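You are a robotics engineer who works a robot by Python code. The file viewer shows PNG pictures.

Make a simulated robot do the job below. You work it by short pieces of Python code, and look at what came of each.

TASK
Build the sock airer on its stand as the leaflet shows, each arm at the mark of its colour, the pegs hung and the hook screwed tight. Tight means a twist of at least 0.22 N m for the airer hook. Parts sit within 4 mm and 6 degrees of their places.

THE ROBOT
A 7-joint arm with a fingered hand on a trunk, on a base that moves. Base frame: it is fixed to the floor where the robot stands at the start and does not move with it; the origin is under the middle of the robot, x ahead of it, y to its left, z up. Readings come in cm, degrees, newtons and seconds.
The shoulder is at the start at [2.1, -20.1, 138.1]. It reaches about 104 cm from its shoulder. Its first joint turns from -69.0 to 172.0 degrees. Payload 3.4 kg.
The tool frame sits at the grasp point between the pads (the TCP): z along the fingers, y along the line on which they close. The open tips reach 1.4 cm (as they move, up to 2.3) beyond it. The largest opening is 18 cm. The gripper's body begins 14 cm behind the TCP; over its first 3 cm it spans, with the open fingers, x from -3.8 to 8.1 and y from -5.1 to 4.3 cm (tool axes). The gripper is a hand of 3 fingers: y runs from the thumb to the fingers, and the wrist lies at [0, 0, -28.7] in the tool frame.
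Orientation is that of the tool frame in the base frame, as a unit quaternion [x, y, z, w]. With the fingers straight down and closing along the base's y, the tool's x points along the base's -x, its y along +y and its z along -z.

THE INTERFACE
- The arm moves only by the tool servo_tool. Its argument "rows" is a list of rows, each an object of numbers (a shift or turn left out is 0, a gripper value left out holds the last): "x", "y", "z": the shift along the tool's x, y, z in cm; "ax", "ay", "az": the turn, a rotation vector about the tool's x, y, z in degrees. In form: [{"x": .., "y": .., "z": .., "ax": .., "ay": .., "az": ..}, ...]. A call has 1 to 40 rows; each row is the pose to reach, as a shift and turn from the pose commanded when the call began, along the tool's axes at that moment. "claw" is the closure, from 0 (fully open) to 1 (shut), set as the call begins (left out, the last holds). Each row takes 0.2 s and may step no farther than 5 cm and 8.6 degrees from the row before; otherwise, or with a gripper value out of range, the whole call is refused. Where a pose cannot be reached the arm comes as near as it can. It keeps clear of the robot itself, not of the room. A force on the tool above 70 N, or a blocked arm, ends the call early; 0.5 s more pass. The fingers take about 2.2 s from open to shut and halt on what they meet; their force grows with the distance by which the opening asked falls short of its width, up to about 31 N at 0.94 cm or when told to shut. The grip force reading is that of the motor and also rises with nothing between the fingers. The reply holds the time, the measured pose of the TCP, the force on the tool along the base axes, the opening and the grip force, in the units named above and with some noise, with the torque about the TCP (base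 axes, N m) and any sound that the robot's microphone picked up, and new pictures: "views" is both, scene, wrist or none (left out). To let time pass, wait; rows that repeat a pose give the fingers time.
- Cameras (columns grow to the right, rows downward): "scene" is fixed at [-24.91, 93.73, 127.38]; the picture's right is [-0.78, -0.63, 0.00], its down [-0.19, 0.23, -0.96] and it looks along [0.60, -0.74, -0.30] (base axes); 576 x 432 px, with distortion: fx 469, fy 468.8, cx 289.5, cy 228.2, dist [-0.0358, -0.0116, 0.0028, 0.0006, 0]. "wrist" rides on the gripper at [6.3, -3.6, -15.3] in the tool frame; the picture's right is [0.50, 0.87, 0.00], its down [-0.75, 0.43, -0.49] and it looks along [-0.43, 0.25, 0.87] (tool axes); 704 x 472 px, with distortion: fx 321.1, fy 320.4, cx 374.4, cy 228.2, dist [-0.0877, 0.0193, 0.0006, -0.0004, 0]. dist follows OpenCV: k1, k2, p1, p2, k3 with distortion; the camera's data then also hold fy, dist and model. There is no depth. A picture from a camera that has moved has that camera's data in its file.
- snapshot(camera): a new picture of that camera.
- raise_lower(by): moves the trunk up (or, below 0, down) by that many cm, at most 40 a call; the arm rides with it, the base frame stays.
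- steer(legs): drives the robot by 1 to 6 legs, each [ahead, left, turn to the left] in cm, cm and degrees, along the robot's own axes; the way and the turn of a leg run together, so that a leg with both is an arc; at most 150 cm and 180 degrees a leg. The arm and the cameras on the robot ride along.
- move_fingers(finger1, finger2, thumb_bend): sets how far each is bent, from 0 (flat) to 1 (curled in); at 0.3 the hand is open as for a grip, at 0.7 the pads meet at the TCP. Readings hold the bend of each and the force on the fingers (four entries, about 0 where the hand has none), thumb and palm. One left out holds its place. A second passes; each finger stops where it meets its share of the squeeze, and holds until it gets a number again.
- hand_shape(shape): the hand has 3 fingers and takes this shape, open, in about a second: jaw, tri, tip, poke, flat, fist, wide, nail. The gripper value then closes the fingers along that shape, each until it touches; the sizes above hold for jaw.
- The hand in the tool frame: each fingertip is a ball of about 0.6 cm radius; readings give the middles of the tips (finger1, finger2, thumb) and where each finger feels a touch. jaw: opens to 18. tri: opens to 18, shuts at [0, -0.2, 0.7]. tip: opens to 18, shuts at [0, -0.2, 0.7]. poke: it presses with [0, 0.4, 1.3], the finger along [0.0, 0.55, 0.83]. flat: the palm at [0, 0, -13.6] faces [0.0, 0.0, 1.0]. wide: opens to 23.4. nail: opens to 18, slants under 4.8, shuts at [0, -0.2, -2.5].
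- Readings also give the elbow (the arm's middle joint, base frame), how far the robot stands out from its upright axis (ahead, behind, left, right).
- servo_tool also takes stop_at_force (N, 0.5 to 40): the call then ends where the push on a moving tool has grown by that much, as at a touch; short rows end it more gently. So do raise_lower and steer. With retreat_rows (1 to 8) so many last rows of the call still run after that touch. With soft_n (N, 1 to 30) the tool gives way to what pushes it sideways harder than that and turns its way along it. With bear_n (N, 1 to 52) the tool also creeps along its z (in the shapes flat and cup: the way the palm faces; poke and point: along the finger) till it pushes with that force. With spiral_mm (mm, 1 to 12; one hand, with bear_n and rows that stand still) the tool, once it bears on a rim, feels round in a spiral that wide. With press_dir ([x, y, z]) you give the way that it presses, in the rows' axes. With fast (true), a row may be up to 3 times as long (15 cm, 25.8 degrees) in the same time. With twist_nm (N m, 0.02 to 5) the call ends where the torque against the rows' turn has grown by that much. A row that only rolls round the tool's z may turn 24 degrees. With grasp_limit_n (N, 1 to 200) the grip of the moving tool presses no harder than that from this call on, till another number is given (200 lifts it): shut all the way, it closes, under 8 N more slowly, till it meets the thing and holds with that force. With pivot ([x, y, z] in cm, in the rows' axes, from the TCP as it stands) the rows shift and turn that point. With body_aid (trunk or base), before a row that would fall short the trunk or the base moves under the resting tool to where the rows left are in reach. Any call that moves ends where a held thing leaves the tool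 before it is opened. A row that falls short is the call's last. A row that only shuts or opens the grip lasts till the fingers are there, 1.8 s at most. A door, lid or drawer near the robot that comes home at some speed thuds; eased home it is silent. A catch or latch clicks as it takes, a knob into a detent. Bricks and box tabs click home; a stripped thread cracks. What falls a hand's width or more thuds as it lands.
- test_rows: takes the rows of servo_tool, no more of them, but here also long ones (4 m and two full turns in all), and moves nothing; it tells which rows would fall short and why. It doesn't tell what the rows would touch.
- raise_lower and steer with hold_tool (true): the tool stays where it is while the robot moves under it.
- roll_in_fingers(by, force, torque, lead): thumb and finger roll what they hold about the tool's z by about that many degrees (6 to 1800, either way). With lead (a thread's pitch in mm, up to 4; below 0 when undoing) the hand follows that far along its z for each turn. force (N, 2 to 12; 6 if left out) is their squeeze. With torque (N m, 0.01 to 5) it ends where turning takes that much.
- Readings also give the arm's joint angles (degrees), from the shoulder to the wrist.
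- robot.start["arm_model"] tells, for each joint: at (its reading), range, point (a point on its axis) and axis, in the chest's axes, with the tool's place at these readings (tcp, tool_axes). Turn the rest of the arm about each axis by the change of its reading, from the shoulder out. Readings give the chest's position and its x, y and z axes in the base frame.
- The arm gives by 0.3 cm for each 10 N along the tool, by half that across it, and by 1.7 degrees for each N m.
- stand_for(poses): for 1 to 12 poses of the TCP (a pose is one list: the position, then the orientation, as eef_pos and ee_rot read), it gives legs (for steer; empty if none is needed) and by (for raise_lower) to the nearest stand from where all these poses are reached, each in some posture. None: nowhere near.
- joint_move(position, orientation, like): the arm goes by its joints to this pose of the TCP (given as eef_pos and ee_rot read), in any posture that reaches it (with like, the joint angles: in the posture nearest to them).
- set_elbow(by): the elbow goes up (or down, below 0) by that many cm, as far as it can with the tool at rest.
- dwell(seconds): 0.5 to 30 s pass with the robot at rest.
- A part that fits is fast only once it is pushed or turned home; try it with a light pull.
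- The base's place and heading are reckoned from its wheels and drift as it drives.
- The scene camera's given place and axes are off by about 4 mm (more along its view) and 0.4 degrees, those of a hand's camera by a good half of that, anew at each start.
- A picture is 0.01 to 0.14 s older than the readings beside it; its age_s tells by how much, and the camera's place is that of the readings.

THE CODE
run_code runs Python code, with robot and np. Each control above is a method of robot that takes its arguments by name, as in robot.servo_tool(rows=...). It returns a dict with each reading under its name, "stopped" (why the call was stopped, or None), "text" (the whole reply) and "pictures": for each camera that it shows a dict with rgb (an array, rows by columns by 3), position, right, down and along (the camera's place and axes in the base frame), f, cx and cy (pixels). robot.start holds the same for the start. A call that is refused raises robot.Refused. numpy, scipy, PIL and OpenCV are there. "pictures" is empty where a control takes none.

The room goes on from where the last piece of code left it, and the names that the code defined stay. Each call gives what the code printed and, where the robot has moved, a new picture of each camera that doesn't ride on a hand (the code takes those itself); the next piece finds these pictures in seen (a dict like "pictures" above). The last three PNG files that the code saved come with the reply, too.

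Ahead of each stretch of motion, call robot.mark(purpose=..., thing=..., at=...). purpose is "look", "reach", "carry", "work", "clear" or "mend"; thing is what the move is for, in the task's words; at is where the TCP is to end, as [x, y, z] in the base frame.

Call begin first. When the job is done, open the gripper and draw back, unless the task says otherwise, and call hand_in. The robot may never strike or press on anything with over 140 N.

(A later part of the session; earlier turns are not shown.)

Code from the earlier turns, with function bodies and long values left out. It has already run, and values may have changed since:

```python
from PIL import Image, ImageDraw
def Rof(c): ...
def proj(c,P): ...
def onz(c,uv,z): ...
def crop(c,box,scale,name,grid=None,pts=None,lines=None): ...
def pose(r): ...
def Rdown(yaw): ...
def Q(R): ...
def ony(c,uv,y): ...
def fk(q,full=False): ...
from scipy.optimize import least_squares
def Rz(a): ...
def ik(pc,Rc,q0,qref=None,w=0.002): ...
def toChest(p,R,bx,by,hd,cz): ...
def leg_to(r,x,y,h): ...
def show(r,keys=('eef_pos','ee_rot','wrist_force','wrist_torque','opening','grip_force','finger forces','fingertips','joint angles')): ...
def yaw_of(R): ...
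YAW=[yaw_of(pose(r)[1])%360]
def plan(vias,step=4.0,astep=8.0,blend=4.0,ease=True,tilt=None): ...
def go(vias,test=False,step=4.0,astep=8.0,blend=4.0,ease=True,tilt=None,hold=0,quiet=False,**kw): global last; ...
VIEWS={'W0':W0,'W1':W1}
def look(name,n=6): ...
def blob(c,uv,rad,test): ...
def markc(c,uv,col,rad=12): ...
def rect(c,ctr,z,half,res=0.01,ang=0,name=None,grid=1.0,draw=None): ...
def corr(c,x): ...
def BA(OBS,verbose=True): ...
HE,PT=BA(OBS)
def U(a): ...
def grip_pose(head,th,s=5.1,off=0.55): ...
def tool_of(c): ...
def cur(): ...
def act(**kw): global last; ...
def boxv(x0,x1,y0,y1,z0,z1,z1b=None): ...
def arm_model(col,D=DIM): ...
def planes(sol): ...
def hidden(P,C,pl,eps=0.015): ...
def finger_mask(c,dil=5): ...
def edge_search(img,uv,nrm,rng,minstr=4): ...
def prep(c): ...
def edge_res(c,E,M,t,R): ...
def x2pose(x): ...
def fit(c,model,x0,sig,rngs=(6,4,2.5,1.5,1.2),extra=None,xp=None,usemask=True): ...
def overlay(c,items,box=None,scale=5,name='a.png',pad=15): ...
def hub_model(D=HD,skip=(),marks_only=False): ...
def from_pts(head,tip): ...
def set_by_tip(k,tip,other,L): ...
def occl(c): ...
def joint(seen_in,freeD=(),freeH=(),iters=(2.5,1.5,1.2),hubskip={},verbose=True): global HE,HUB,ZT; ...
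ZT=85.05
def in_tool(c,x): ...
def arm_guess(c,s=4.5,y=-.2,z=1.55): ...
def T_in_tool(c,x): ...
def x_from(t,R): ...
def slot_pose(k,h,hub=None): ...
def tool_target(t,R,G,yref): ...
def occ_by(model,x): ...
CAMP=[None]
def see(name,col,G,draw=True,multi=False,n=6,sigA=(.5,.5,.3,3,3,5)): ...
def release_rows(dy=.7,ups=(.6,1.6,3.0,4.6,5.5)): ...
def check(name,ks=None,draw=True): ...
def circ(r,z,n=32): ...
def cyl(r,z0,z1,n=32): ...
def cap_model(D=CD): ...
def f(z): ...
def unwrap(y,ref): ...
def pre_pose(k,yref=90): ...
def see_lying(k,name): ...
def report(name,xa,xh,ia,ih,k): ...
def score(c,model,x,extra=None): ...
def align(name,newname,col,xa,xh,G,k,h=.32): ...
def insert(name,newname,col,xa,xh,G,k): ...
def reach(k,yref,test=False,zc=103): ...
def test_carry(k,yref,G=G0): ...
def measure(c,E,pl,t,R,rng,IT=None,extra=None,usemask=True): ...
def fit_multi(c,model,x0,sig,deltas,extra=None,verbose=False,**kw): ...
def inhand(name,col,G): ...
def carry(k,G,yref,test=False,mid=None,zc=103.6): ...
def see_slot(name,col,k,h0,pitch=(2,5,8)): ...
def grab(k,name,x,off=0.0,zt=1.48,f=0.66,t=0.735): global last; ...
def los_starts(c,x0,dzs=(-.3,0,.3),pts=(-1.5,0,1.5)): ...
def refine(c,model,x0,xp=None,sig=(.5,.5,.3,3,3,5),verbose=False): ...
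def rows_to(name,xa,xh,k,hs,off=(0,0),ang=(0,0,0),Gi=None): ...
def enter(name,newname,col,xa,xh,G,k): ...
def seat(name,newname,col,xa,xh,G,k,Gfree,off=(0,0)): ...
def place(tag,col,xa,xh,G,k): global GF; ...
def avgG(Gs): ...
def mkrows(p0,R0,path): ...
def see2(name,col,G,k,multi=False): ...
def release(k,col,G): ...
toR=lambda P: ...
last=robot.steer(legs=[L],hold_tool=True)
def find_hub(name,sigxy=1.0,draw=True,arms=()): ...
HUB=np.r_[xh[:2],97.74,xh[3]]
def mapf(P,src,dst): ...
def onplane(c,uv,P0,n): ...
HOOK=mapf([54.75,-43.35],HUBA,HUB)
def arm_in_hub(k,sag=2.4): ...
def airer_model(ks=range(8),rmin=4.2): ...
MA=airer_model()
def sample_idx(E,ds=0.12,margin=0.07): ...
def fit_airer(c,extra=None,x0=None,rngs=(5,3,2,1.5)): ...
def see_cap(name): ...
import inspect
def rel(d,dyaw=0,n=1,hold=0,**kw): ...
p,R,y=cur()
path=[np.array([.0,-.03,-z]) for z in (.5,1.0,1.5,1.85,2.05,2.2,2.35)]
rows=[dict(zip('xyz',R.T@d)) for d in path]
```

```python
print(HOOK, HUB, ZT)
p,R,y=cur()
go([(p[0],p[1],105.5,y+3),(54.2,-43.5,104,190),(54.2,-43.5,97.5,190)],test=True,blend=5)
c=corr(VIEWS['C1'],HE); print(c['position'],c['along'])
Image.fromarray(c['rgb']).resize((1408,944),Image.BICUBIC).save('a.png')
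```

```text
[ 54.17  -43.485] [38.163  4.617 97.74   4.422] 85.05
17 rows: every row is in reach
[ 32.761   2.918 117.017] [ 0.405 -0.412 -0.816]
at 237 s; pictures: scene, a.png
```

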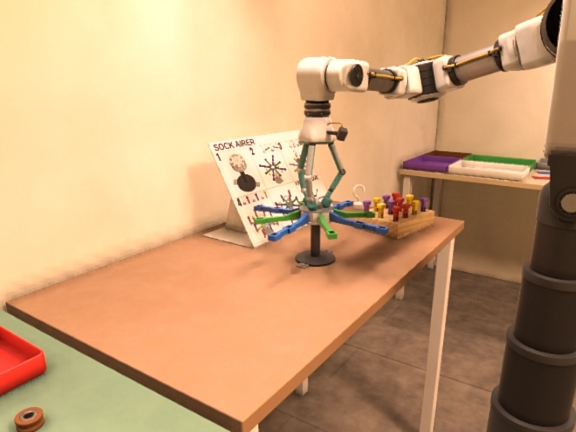

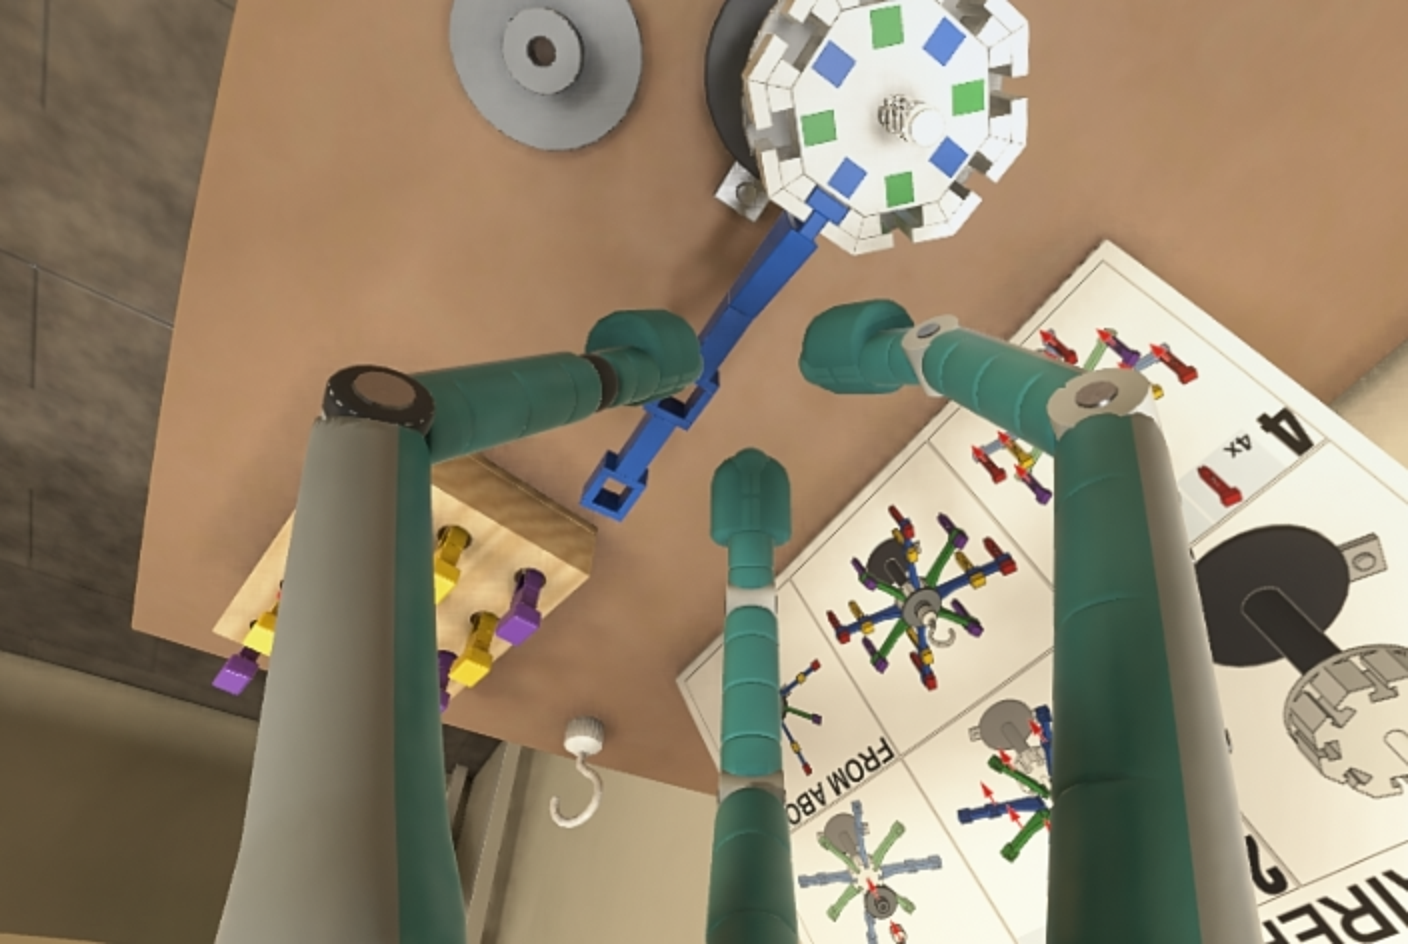

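```python
def leave(vias,claw,pre=(0.05,0.25),**kw):
    """open and go on in one call: two slow rows while the fingers clear, then the path"""
    global last
    p,R,y=cur()
    pl={k:kw.pop(k) for k in ('step','astep','blend') if k in kw}
    path,yend=plan(vias,**pl)
    path=[(p+[0,0,h],R) for h in pre]+path
    rows=mkrows(p,R,path)
    t=robot.test_rows(rows=rows)['text'].split('\n')[0]
    if not t.startswith('every row'): raise RuntimeError(t)
    last=robot.servo_tool(rows=rows,claw=claw,**kw); YAW[0]=yend; cur(); show(last); return last
p,R,y=cur()
robot.mark(purpose='clear',thing='cap',at=[float(p[0]),float(p[1]),103.0])
act(rows=[dict(z=-0.08)],claw=0.70)
robot.mark(purpose='reach',thing='hook',at=[54.2,-43.5,87.0])
go([(p[0],p[1],106,y+3),(54.2,-43.5,104,188),(54.2,-43.5,97.5,190)],blend=4.5)
c=prep(corr(look('H1'),HE))
Image.fromarray(c['rgb']).resize((1408,944),Image.BICUBIC).save('a.png')
```

```text
stopped: None | eef_pos: [38.19, 4.6, 99.51] | ee_rot: [0.365, 0.931, -0.002, 0.001] | wrist_force: [0.2, 0.2, 1.5] | wrist_torque: [0.04, 0.02, 0.02] | opening: 5.43 | grip_force: 0.1 | finger forces: [1.7, 0.1, 0.1, 0.1, 0.0, 0.0] | fingertips: [[2.93, 1.73, 0.65], [-2.82, 1.61, 0.74], [0.05, -3.27, 0.68]] | joint angles: [72.3, 28.7, -83.4, 110.1, 74.4, -93.7, 42.8]
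stopped: None | eef_pos: [54.22, -43.51, 97.19] | ee_rot: [-0.084, 0.996, 0.0, -0.002] | wrist_force: [-0.4, -0.3, 0.0] | wrist_torque: [-0.01, 0.02, -0.02] | opening: 5.37 | grip_force: 0.1 | finger forces: [0.0, 0.0, 0.0, 0.0, 0.1, 0.1] | fingertips: [[2.85, 1.68, 0.84], [-2.82, 1.61, 0.74], [0.05, -3.27, 0.68]] | joint angles: [70.7, 60.9, -78.2, 76.8, 81.7, -83.0, -74.2]
at 243 s; pictures: scene, a.png
```

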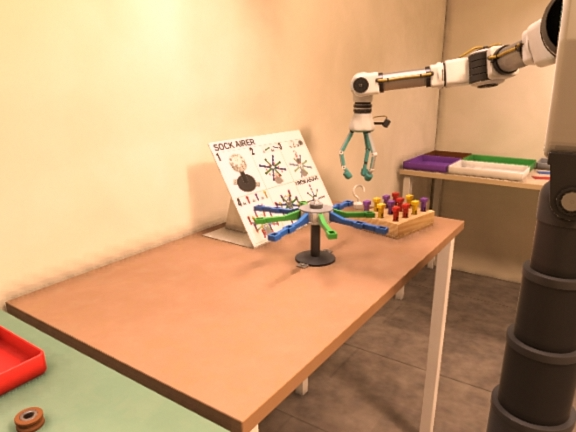

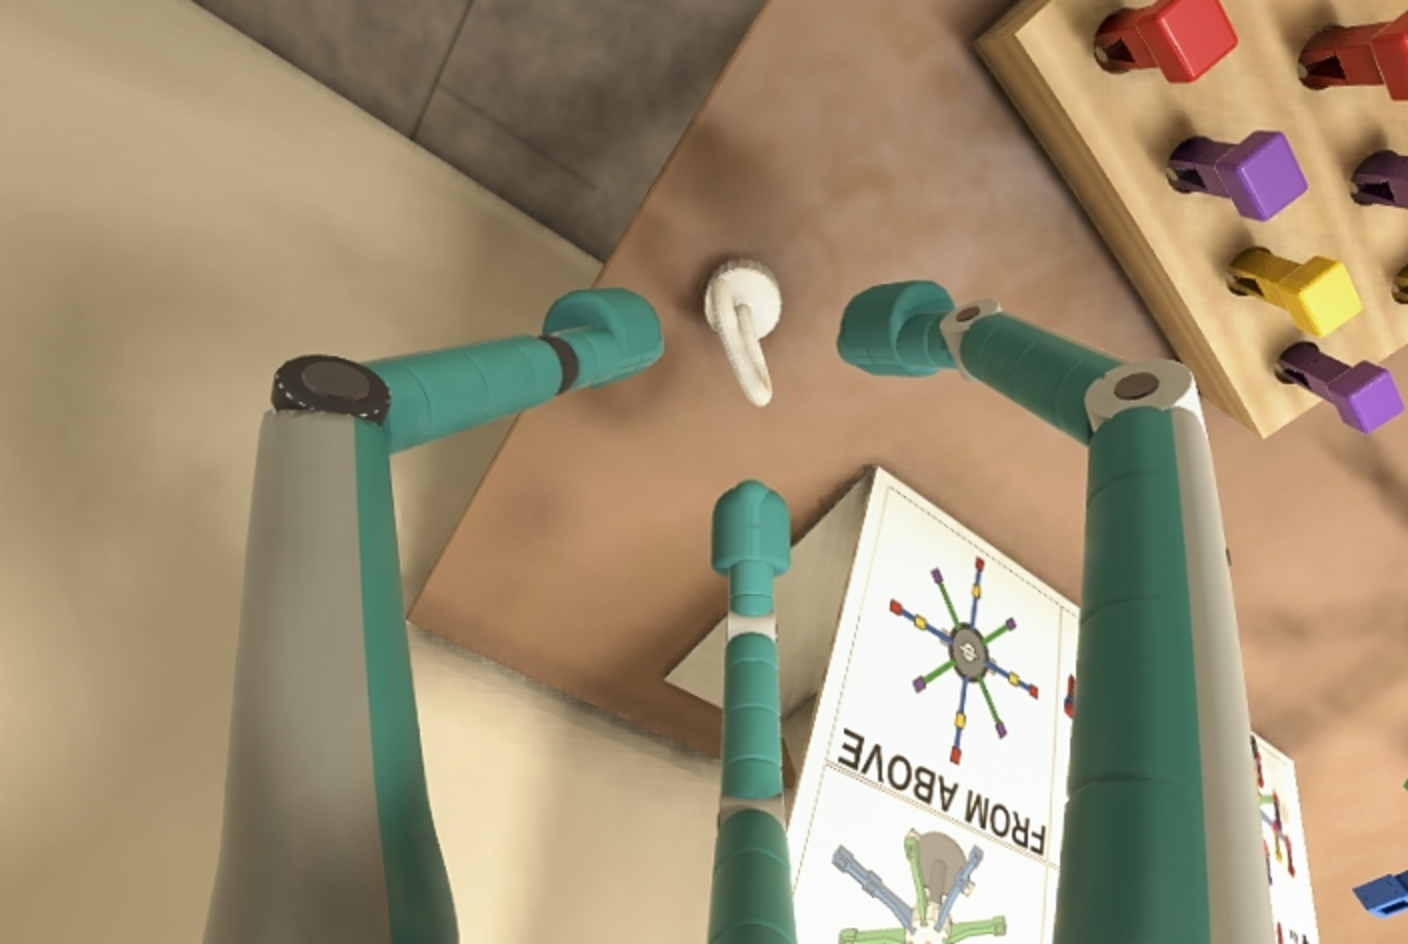

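```python
c=prep(corr(look('H1',10),HE))
crop(c,(335,110,415,215),10,'a.png',grid=10)
crop(c,(530,0,704,225),6,'b.png',grid=20)
```

```text
at 243 s; pictures: a.png, b.png
```

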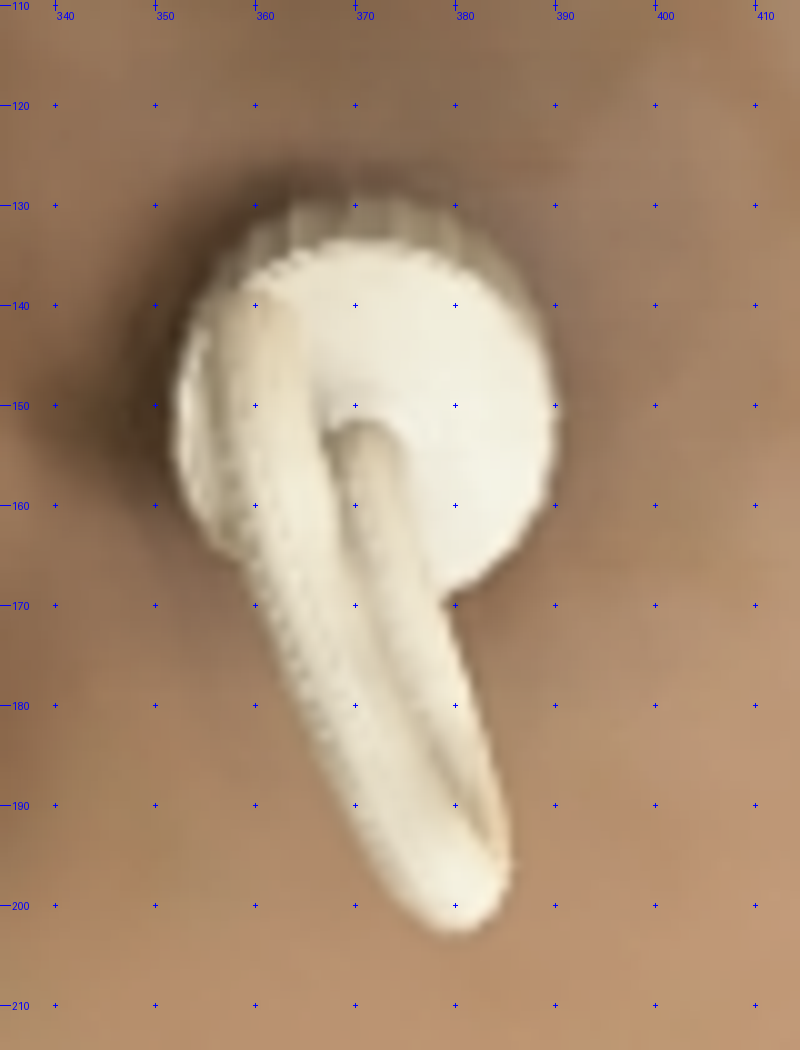

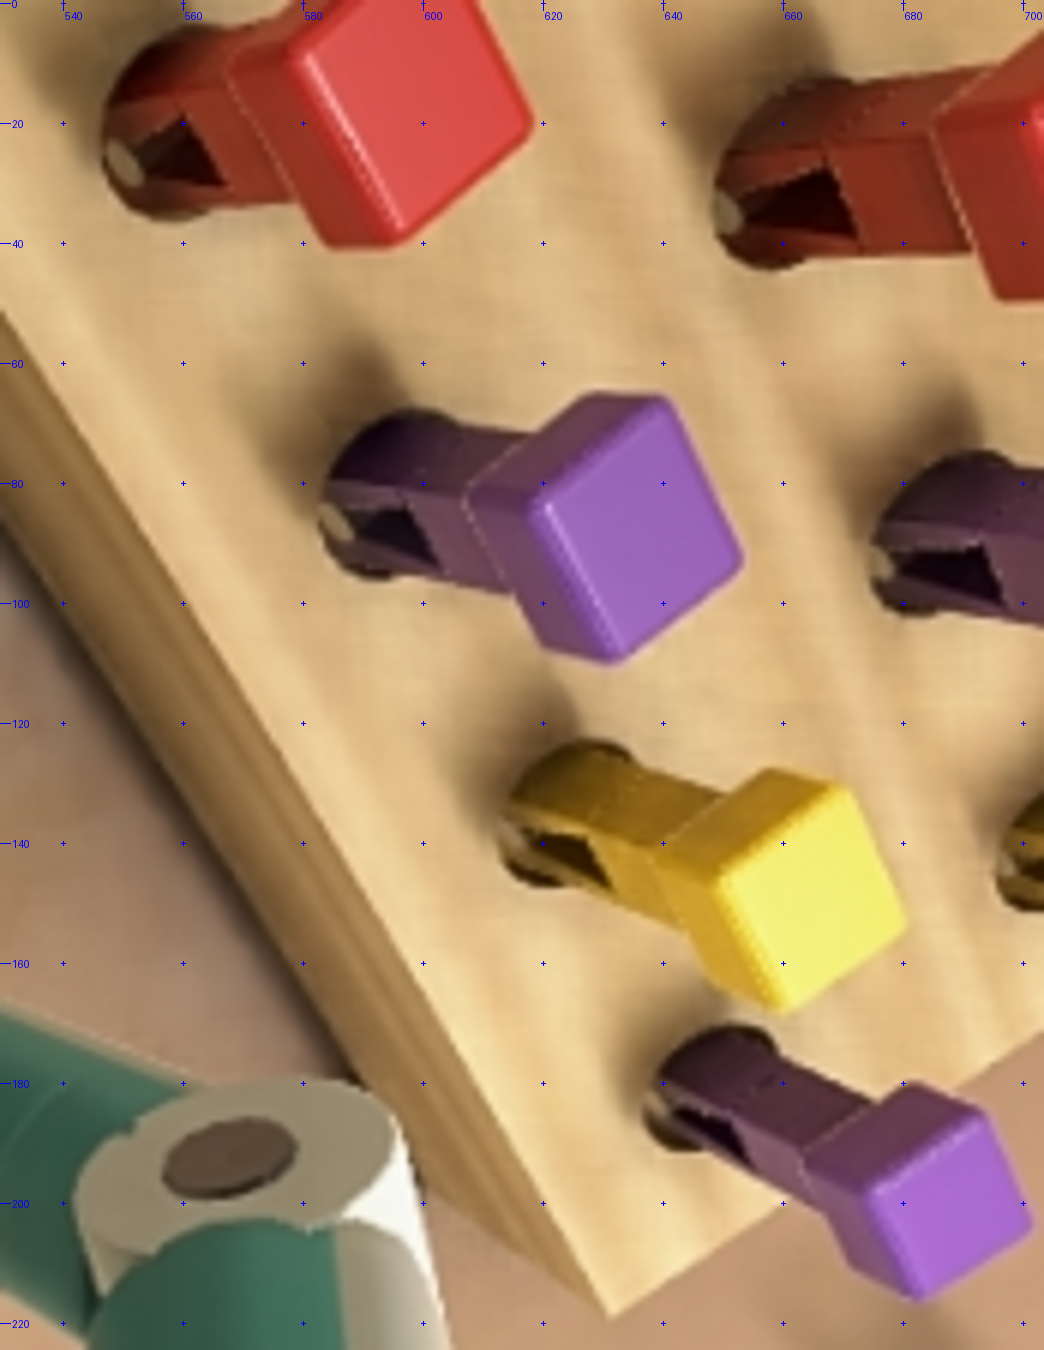

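```python
c=VIEWS['H1']; c=prep(corr(c,HE))
def edgepts(c,cen,r0,angs,rng=3):
    n=np.c_[np.cos(np.radians(angs)),np.sin(np.radians(angs))];uv=np.array(cen)+r0*n
    d,s=edge_search(c['_img'],uv,n,rng,minstr=3);return (uv+d[:,None]*n)[s>0]
top=edgepts(c,(371,152),19,np.r_[np.arange(-125,66,6),np.arange(140,195,6)],2)
bot=edgepts(c,(371,147.5),18.5,np.arange(-120,-50,5),1.5)
def f(x):
    a=np.linalg.norm(onz(c,top,ZT+x[3])[:,:2]-x[:2],axis=1)-x[2]
    b=np.linalg.norm(onz(c,bot,ZT)[:,:2]-x[:2],axis=1)-x[2]
    return np.r_[a,b]
r=least_squares(f,[54.2,-43.5,1.6,2.0],loss='soft_l1',f_scale=.03);print(r.x,np.std(r.fun));HK=r.x
print(cur())
crop(c,(335,110,415,215),10,'a.png',pts=np.vstack([top,bot]))
print(onz(c,np.array([370.7,155.5]),ZT+2.5))
```

```text
[ 54.396 -43.572   1.571   1.587] 0.0214653099232573
(array([ 54.075, -43.526,  97.26 ]), array([[-0.986, -0.168, -0.005],
       [-0.168,  0.986, -0.001],
       [ 0.005,  0.   , -1.   ]]), np.float64(189.6567623519128))
[ 54.377 -43.602  87.55 ]
at 243 s; pictures: a.png
```

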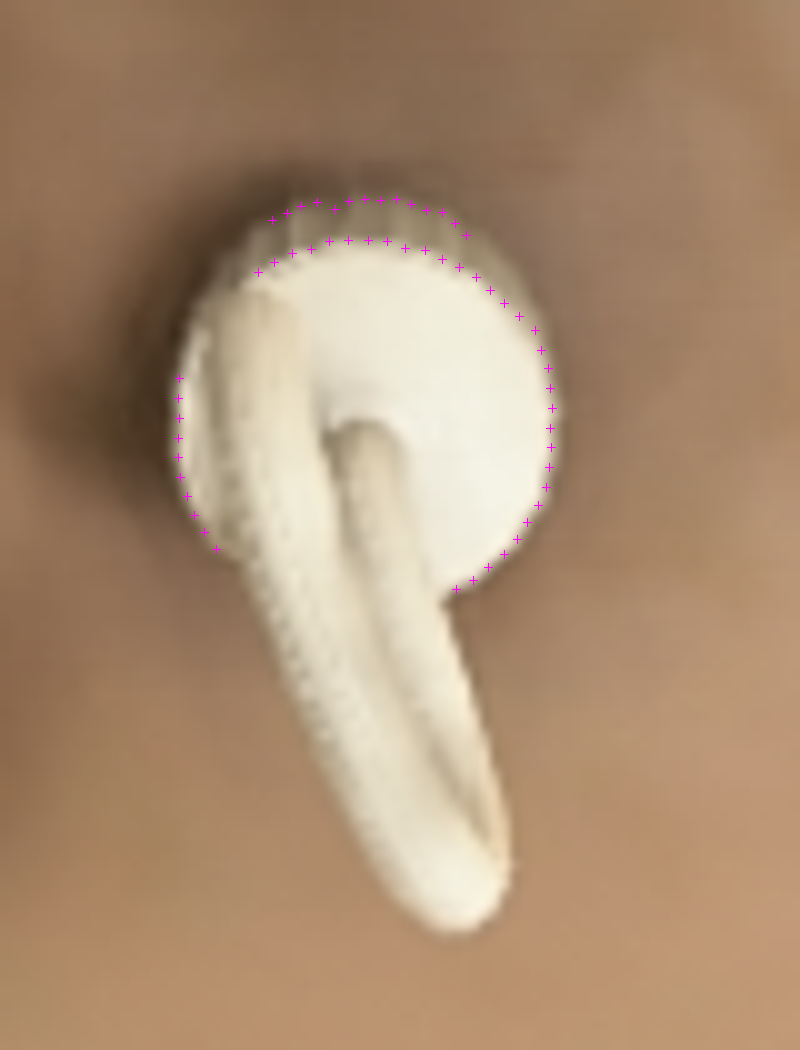

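```python
go([(54.40,-43.57,94.5,212),(54.40,-43.57,88.6,220)],step=2.0,blend=1.5,stop_at_force=5)
c=prep(corr(look('H2',10),HE))
print(cur())
crop(c,(290,100,460,330),5,'a.png',grid=10,lines=[proj(c,np.array([e[0] for e in circ(HK[2],ZT+h)])+[HK[0],HK[1],0]) for h in (0,HK[3])])
```

```text
stopped: None | eef_pos: [54.51, -43.38, 88.68] | ee_rot: [-0.343, 0.939, -0.001, 0.0] | wrist_force: [0.1, -0.1, 0.4] | wrist_torque: [0.01, -0.01, -0.01] | opening: 5.37 | grip_force: 0.1 | finger forces: [0.1, 0.0, 0.0, 0.0, 0.0, 0.0] | fingertips: [[2.85, 1.68, 0.84], [-2.82, 1.61, 0.74], [0.05, -3.27, 0.68]] | joint angles: [65.8, 56.6, -82.0, 69.5, 81.3, -73.6, -107.0]
(array([ 54.466, -43.441,  88.65 ]), array([[-0.764, -0.645,  0.002],
       [-0.645,  0.764, -0.002],
       [ 0.   , -0.003, -1.   ]]), np.float64(220.1602764498739))
at 247 s; pictures: scene, a.png
```

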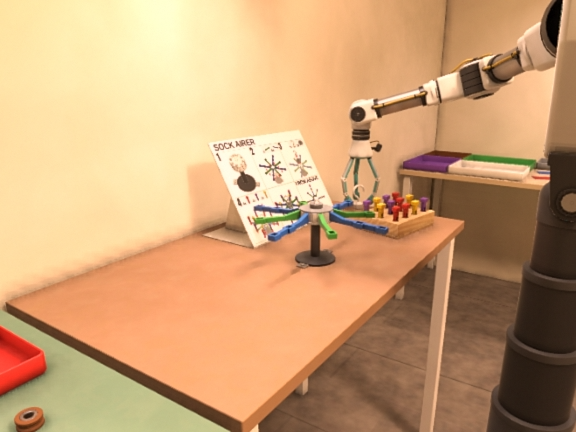

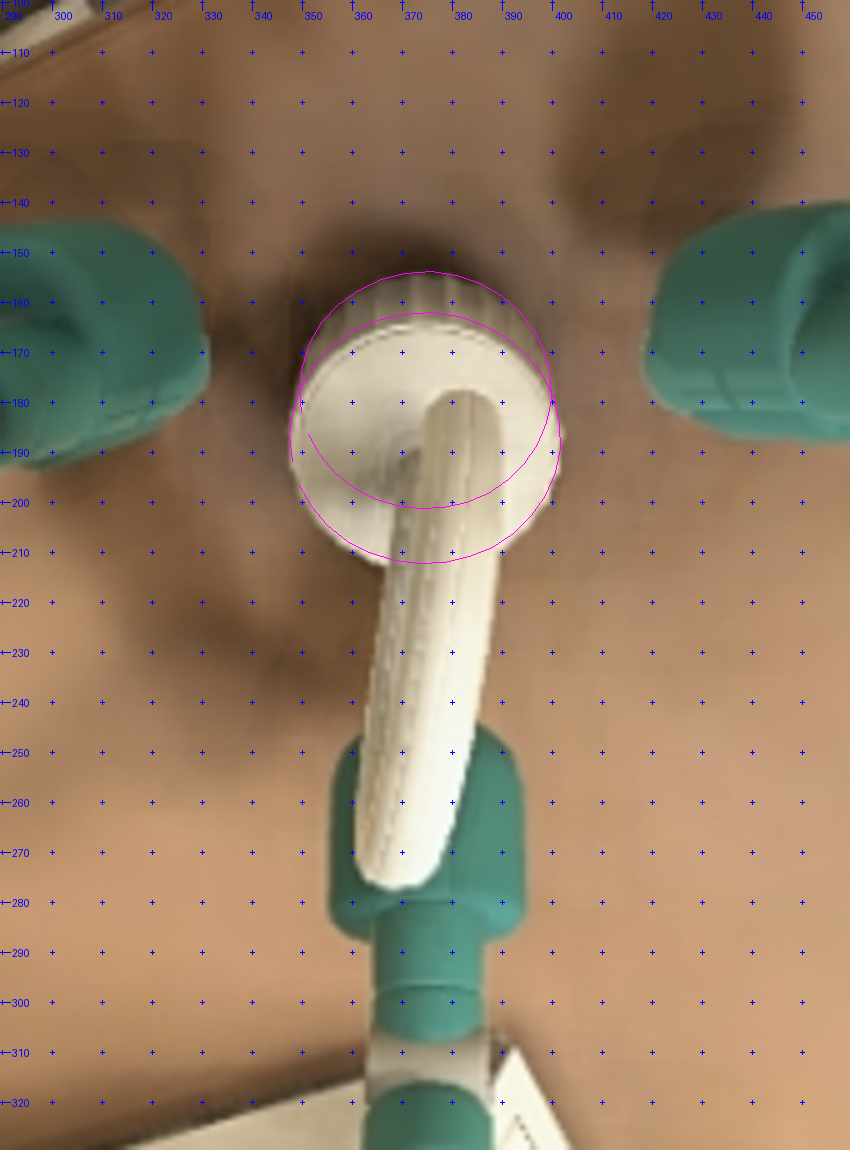

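```python
c=prep(corr(VIEWS['H2'],HE))
def edgepts2(c,cen,rx,ry,angs,rng=2):
    n=np.c_[np.cos(np.radians(angs)),np.sin(np.radians(angs))];uv=np.array(cen)+n*[rx,ry]
    d,s=edge_search(c['_img'],uv,n,rng,minstr=3);return (uv+d[:,None]*n)[s>0]
top=edgepts2(c,(374.5,189),27,25,np.r_[np.arange(-180,52,6),np.arange(112,180,6)],1.5)
bot=edgepts2(c,(374.5,178),25,24,np.arange(-120,-55,5),1.5)
def f(x):
    a=np.linalg.norm(onz(c,top,ZT+x[3])[:,:2]-x[:2],axis=1)-x[2]
    b=np.linalg.norm(onz(c,bot,ZT)[:,:2]-x[:2],axis=1)-x[2]
    return np.r_[a,b]
r=least_squares(f,[54.2,-43.5,1.6,2.0],loss='soft_l1',f_scale=.03);print(r.x,np.std(r.fun));HK2=r.x
crop(c,(335,140,415,225),10,'a.png',pts=np.vstack([top,bot]))
p,R=tool_of(VIEWS['H2']);print(p,R.T@(np.r_[HK2[:2],ZT]-p))
```

```text
[ 54.409 -43.551   1.553   1.776] 0.013571297323037369
[ 54.466 -43.441  88.65 ] [ 0.115 -0.037  3.6  ]
at 247 s; pictures: a.png
```

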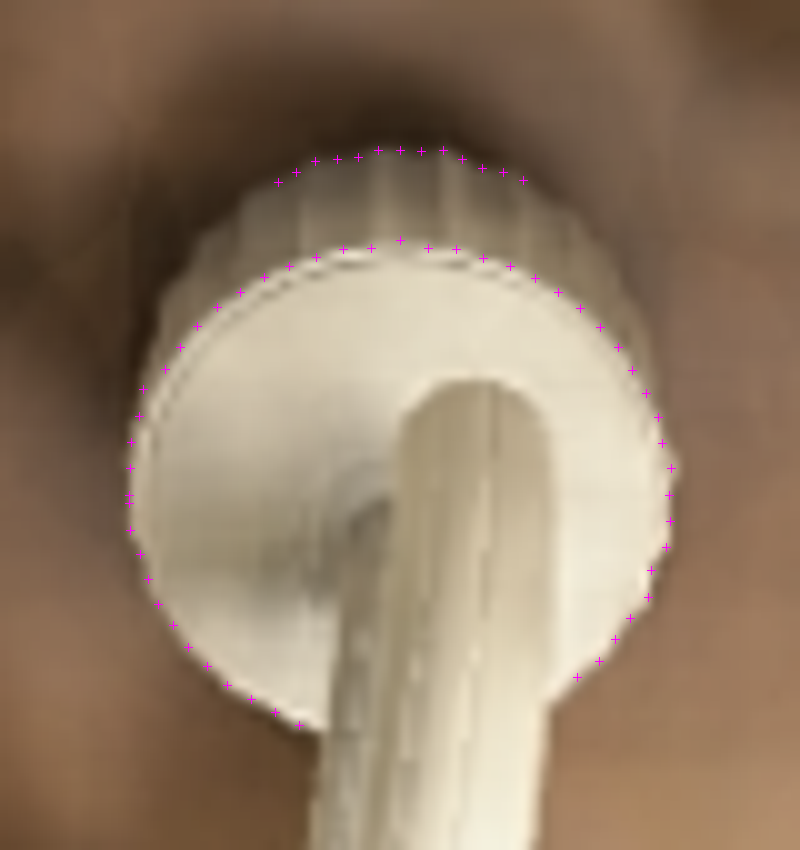

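```python
p,R,y=cur()
tgt=np.r_[HK2[:2],ZT+1.75]-R@np.array([.02,.04,0])
d=tgt-p;print(d)
rows=[dict(zip('xyz',R.T@(d*np.array([a,a,b])))) for a,b in ((.6,.4),(1,.8),(1,1))]
act(rows=rows,stop_at_force=4)
act(rows=[dict(z=0)],claw=1,grasp_limit_n=14)
c=prep(corr(look('H3',8),HE));print(last['touch'],cur())
crop(c,(290,120,460,340),5,'a.png',grid=10,lines=[proj(c,np.array([e[0] for e in circ(HK2[2],ZT+h)])+[HK2[0],HK2[1],0]) for h in (0,HK2[3])])
```

```text
[-0.017 -0.128 -1.849]
stopped: None | eef_pos: [54.54, -43.45, 86.76] | ee_rot: [-0.343, 0.939, -0.001, 0.0] | wrist_force: [-0.2, -1.3, -0.9] | wrist_torque: [0.0, 0.01, 0.0] | opening: 5.37 | grip_force: 0.1 | finger forces: [0.0, 0.0, 0.0, 0.0, 0.1, 0.0] | fingertips: [[2.85, 1.68, 0.84], [-2.82, 1.61, 0.74], [0.05, -3.27, 0.68]] | joint angles: [64.2, 55.4, -82.0, 67.3, 81.0, -71.8, -107.9]
stopped: None | eef_pos: [54.54, -43.46, 86.77] | ee_rot: [-0.343, 0.939, -0.002, 0.001] | wrist_force: [0.1, -0.8, 0.4] | wrist_torque: [0.02, 0.05, -0.02] | opening: 2.78 | grip_force: 14.0 | finger forces: [11.6, 11.7, 0.1, 0.1, 12.4, 0.1] | fingertips: [[1.65, 1.12, 0.62], [-1.68, 1.1, 0.72], [0.0, -1.57, 0.51]] | joint angles: [64.2, 55.4, -82.0, 67.3, 81.0, -71.8, -107.8]
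[[1.31, 0.9, 0.6], [-1.37, 0.88, 0.74], [0.04, -1.29, 0.61]] (array([ 54.414, -43.513,  86.683]), array([[-0.764, -0.645,  0.002],
       [-0.645,  0.764, -0.   ],
       [-0.001, -0.002, -1.   ]]), np.float64(220.13796162720485))
at 250 s; pictures: scene, a.png
```

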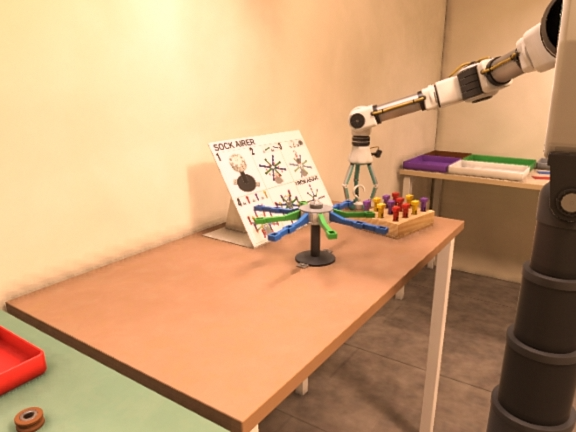

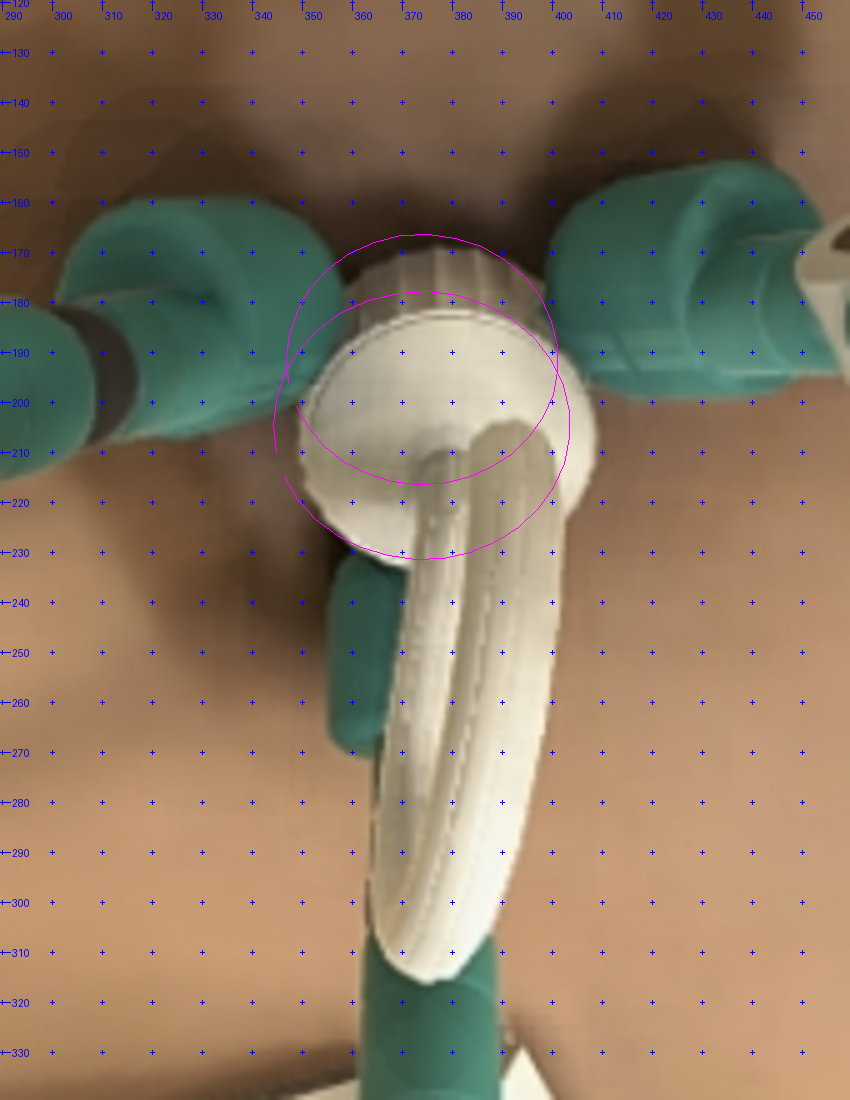

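```python
def hook_pts(c,x,par):
    """silhouette samples: returns uv,n (image normals) for pose x=[x,y,z,yaw,pitch,roll]"""
    Rl,hc,rw,rk,hk=par;t,R=x2pose(x);C=R.T@(c['position']-t)
    a=np.radians(np.arange(-25,181,5.));P=np.c_[Rl*np.cos(a),0*a,hc+Rl*np.sin(a)];T=np.c_[-np.sin(a),0*a,np.cos(a)]
    s=np.arange(2.7,4.01,.15);P=np.vstack([P,np.c_[0*s,0*s,s]]);T=np.vstack([T,np.tile([0,0,1.],(len(s),1))])
    V=P-C;N=np.cross(T,V);N/=np.linalg.norm(N,axis=1)[:,None]
    Pw=np.vstack([P+rw*N,P-rw*N]);Nw=np.vstack([N,-N])
    b=np.radians(np.arange(0,360,6.));Nk=np.c_[np.cos(b),np.sin(b),0*b]
    Pk=Nk*rk+[0,0,hk]
    b2=np.arctan2(C[1],C[0])+np.radians(np.arange(-24,25,6.));Nb=np.c_[np.cos(b2),np.sin(b2),0*b2];Pb=Nb*rk
    PP=np.vstack([Pw,Pk,Pb]);NN=np.vstack([Nw,Nk,Nb]);kind=np.r_[np.zeros(len(Pw)),np.ones(len(Pk)),2*np.ones(len(Pb))]
    uv=proj(c,PP@R.T+t);n=proj(c,(PP+.01*NN)@R.T+t)-uv;n/=np.linalg.norm(n,axis=1)[:,None]
    # hidden by the wire?
    a=np.radians(np.arange(-80,200,3.));W=np.vstack([np.c_[Rl*np.cos(a),0*a,hc+Rl*np.sin(a)],np.c_[np.zeros(30),np.zeros(30),np.linspace(2,hc-Rl,30)]])
    D=PP-C;L=np.linalg.norm(D,axis=1);D/=L[:,None];al=D@(W-C).T;dist=np.sqrt(np.maximum(((W-C)**2).sum(1)[None]-al**2,0))
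    hid=((dist<rw*1.15)&(al<L[:,None]-.7)).any(1)|((dist<rw*.8).any(1)&(kind==0))
    return uv,n,~hid,kind
def hook_meas(c,x,par,rng):
    uv,n,ok,kind=hook_pts(c,x,par);d,s=edge_search(c['_img'],uv,n,rng,minstr=3);ok&=s>0
    return ok,uv+d[:,None]*n,n,np.minimum(s/14,1)
def hook_res(c,x,par,M):
    ok,hit,n,w=M;uv=hook_pts(c,x,par)[0];return (((uv-hit)*n).sum(1)*w)[ok]
cs=[prep(corr(VIEWS[k],HE)) for k in('H1','H2','H3')]
def unpack(v):
    par=v[:5];return par,[np.r_[v[5+3*i:7+3*i],ZT+(v[14] if i==2 else 0),v[7+3*i],0,0] for i in range(3)]
best=[]
for ph in (56,62,68):
    v=np.r_[1.8,6.6,.3,1.55,1.8,54.39,-43.57,ph,54.41,-43.55,ph,54.3,-43.35,ph,0]
    for rng in (7,5,3,2,1.5):
        par,xs=unpack(v);Ms=[hook_meas(c,x,par,rng) for c,x in zip(cs,xs)]
        def f(v):
            par,xs=unpack(v);return np.r_[np.concatenate([hook_res(c,x,par,M) for c,x,M in zip(cs,xs,Ms)]),v[14]*10]
        r=least_squares(f,v,loss='cauchy',f_scale=max(.3,rng/5));v=r.x
    best.append((np.sum(np.exp(-.5*(r.fun/.35)**2)),v));print(best[-1])
v=max(best,key=lambda a:a[0])[1];HP,xs=unpack(v)
ims=[crop(c,(330,b,430,b+200),4,None,pts=None) for c,b in zip(cs,(100,120,140))]
for im,c,x,b in zip(ims,cs,xs,(100,120,140)):
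    uv,n,ok,kind=hook_pts(c,x,HP);d=ImageDraw.Draw(im)
    for u,w in uv[ok]: d.ellipse([(u+.5-330)*4-1,(w+.5-b)*4-1,(u+.5-330)*4+1,(w+.5-b)*4+1],fill=(255,0,255))
Image.fromarray(np.hstack([np.array(i) for i in ims])).save('a.png')
```

```text
(np.float64(252.22516779122867), array([  1.898,   6.373,   0.343,   1.55 ,   1.78 ,  54.338, -43.594,  61.39 ,  54.402, -43.555,  60.188,  54.183, -43.346,  57.494,   0.154]))
(np.float64(251.51337718671576), array([  1.895,   6.372,   0.344,   1.55 ,   1.78 ,  54.339, -43.594,  61.408,  54.402, -43.555,  60.203,  54.183, -43.344,  57.488,   0.151]))
(np.float64(230.384662263309), array([  2.039,   6.098,   0.336,   1.553,   1.793,  54.346, -43.6  ,  60.765,  54.406, -43.555,  68.533,  54.209, -43.304,  69.799,   0.026]))
at 250 s; pictures: a.png
```

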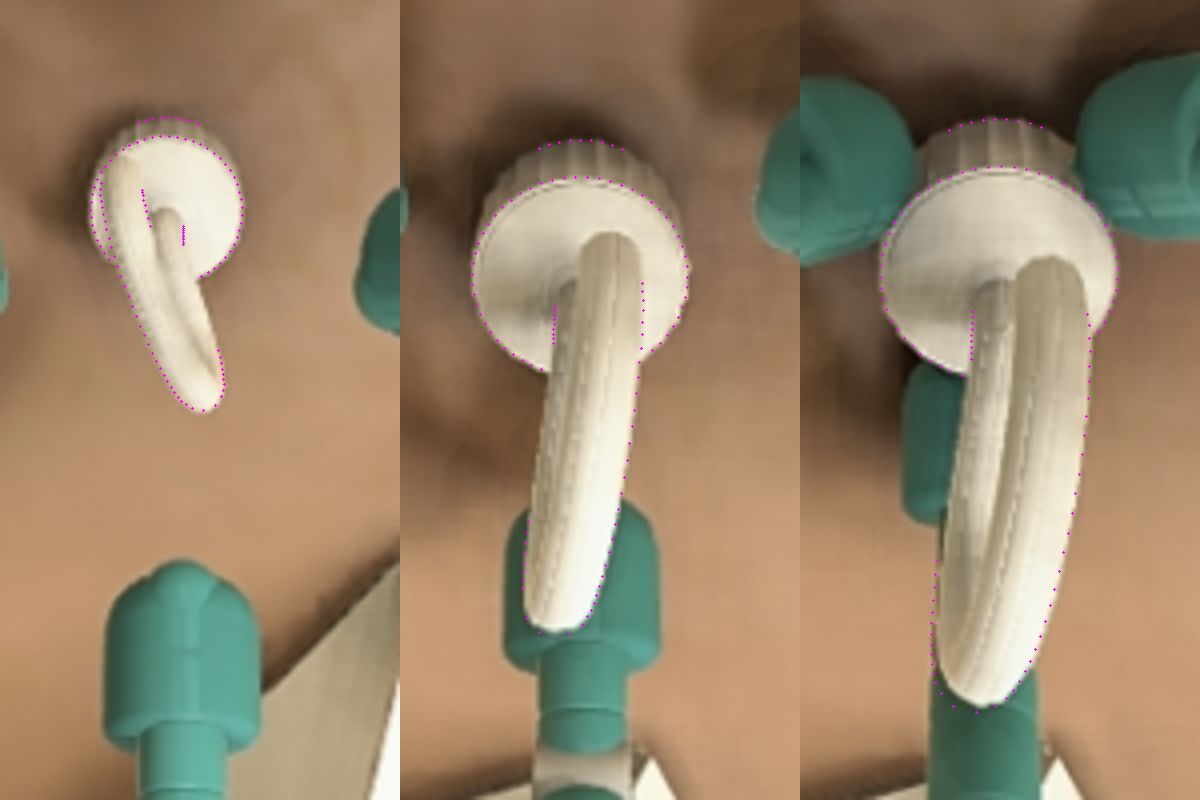

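```python
cs2=cs[:2]
v=np.r_[1.9,6.4,.34,1.55,1.8,54.39,-43.57,61,54.41,-43.55,60.5]
un2=lambda v:(v[:5],[np.r_[v[5+3*i:7+3*i],ZT,v[7+3*i],0,0] for i in range(2)])
for rng in (2,1.5,1.2):
    par,xs=un2(v);Ms=[hook_meas(c,x,par,rng) for c,x in zip(cs2,xs)]
    def f(v):
        par,xs=un2(v);return np.concatenate([hook_res(c,x,par,M) for c,x,M in zip(cs2,xs,Ms)])
    r=least_squares(f,v,loss='cauchy',f_scale=.3);v=r.x
print(v,np.median(abs(r.fun)));HP=v[:5]
def fit_hook(c,x0,sig=(.3,.3,.1,5,4,4),rngs=(5,3,2,1.5,1.2),starts=((0,0),(2,0),(-2,0),(0,2),(0,-2))):
    out=[];sig=np.array(sig)
    for s in starts:
        x=np.array(x0,float);x[4:]+=s
        for rng in rngs:
            M=hook_meas(c,x,HP,rng);k=max(.3,rng*.25)
            def f(x):
                e=hook_res(c,x,HP,M);return np.r_[np.sign(e)*k*np.sqrt(np.log1p((e/k)**2)),(x-x0)/sig*.6]
            r=least_squares(f,x);x=r.x
        e=hook_res(c,x,HP,M);out.append((np.sum(np.exp(-.5*(e/.35)**2)),x,np.sqrt(np.diag(np.linalg.inv(r.jac.T@r.jac)))*.4))
    out.sort(key=lambda a:-a[0]);return out[0]
def hook_img(c,x,box=(320,150,440,340),sc=5,name='a.png'):
    im=crop(c,box,sc,None);uv,n,ok,kind=hook_pts(c,x,HP);d=ImageDraw.Draw(im)
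    for u,w in uv[ok]: d.ellipse([(u+.5-box[0])*sc-1,(w+.5-box[1])*sc-1,(u+.5-box[0])*sc+1,(w+.5-box[1])*sc+1],fill=(255,0,255))
    im.save(name)
s,xh,sd=fit_hook(cs[2],np.r_[54.2,-43.35,ZT,60,0,0]);print(s,xh,sd);hook_img(cs[2],xh)
GH=T_in_tool(VIEWS['H3'],xh);print(GH)
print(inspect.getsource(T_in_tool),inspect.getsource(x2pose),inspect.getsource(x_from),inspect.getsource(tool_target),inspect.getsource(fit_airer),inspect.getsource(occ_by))
```

```text
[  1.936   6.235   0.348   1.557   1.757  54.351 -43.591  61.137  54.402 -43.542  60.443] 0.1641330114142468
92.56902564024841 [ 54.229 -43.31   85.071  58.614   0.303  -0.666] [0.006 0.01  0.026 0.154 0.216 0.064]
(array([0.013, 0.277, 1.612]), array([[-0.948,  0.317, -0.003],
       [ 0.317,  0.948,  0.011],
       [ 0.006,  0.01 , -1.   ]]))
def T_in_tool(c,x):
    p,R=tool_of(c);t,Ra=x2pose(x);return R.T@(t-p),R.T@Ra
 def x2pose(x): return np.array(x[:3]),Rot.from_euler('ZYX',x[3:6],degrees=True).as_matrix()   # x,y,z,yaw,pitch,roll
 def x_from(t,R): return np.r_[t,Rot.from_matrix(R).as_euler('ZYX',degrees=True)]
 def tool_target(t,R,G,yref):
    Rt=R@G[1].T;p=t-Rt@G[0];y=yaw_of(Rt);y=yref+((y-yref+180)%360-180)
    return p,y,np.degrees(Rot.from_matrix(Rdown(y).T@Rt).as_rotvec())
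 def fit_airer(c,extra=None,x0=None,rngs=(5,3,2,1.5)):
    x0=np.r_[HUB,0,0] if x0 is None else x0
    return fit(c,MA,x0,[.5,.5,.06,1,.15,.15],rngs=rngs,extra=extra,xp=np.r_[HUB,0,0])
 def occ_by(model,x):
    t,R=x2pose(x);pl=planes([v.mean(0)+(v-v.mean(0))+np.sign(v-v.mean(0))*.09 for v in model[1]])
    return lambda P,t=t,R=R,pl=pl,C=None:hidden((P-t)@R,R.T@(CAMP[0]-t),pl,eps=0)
at 250 s; pictures: a.png
```

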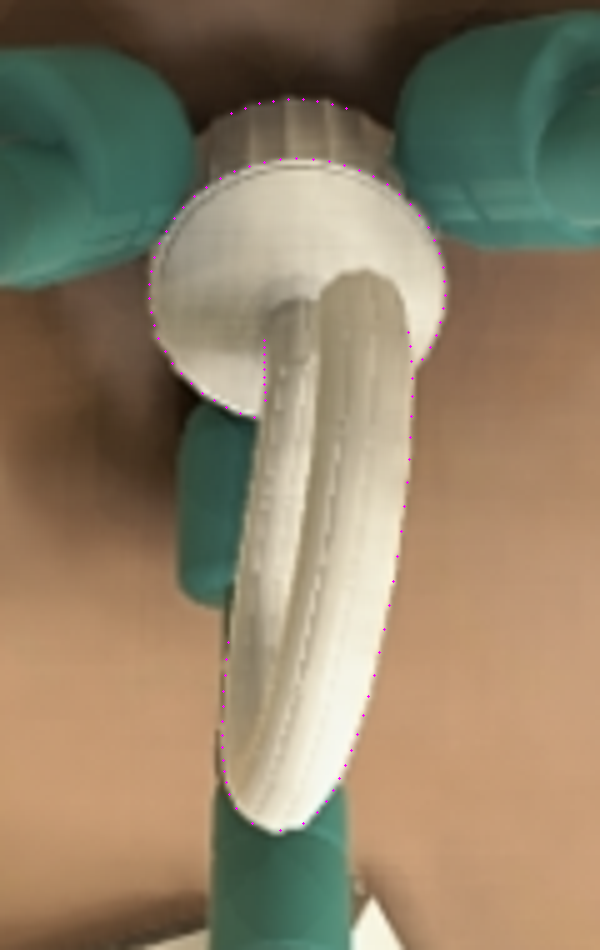

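```python
p,R,y=cur()
HUBC=np.array([38.25,4.72,97.74])
yt=338
tg=HUBC+[0,0,3.9]-Rdown(yt)@GH[0];print(tg)
robot.mark(purpose='carry',thing='hook',at=[float(tg[0]),float(tg[1]),101.5])
go([(p[0],p[1],101,y+8),(tg[0],tg[1],108,yt-6),(tg[0],tg[1],tg[2],yt)],blend=6)
def see_hook(name,**kw):
    global GH
    c=prep(corr(look(name),HE));CAMP[0]=c['position'];p,R=tool_of(VIEWS[name])
    s,xh,sd=fit_hook(c,x_from(p+R@GH[0],R@GH[1]),**kw);GH=T_in_tool(VIEWS[name],xh)
    KN=([],[cyl(1.9,0,2.2),boxv(-2.4,2.4,-.5,.5,2,8.7)])
    CP=([],[cyl(3.96,0,.3)]);o1=occ_by(KN,xh);o2=occ_by(CP,np.r_[HUBC,0,0,0])
    xr,ir=fit_airer(c,lambda P:o1(P)|o2(P))
    print(name,'hook',xh,round(s),'airer',xr,ir['n'],ir['med']);print('hook - hub',xh[:3]-xr[:3],'in tool',GH[0],'axis in world',np.degrees(x2pose(xh)[1][:2,2]),'in tool',np.degrees(GH[1][:2,2]))
    im=overlay(c,[(MA,xr)],box=(180,40,580,350),scale=3.5,name=None);d=ImageDraw.Draw(im);uv,n,ok,kind=hook_pts(c,xh,HP)
    for u,w in uv[ok]: d.ellipse([(u+.5-180)*3.5-1,(w+.5-40)*3.5-1,(u+.5-180)*3.5+1,(w+.5-40)*3.5+1],fill=(255,0,0))
    im.save('a.png');return xh,xr
xh,xr=see_hook('H4')
```

```text
[ 38.342   4.982 103.252]
stopped: None | eef_pos: [38.49, 5.15, 103.36] | ee_rot: [0.982, -0.189, -0.001, -0.001] | wrist_force: [-0.6, 0.4, -0.3] | wrist_torque: [0.04, 0.04, 0.02] | opening: 2.89 | grip_force: 14.4 | finger forces: [12.5, 12.5, 0.1, 0.0, 12.6, 0.0] | fingertips: [[1.75, 1.17, 0.52], [-1.71, 1.11, 0.61], [0.0, -1.57, 0.51]] | joint angles: [79.1, 28.7, -85.5, 110.6, 80.5, -92.5, -156.9]
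H4 hook [ 38.462   4.861 101.914 175.273   1.236  -1.404] 78 airer [38.273  4.669 97.73   4.563 -0.046  0.017] 2222 0.21
hook - hub [0.189 0.192 4.185] in tool [0.074 0.276 1.531] axis in world [-1.347 -1.298] in tool [-0.879  1.461]
at 254 s; pictures: scene, a.png
```

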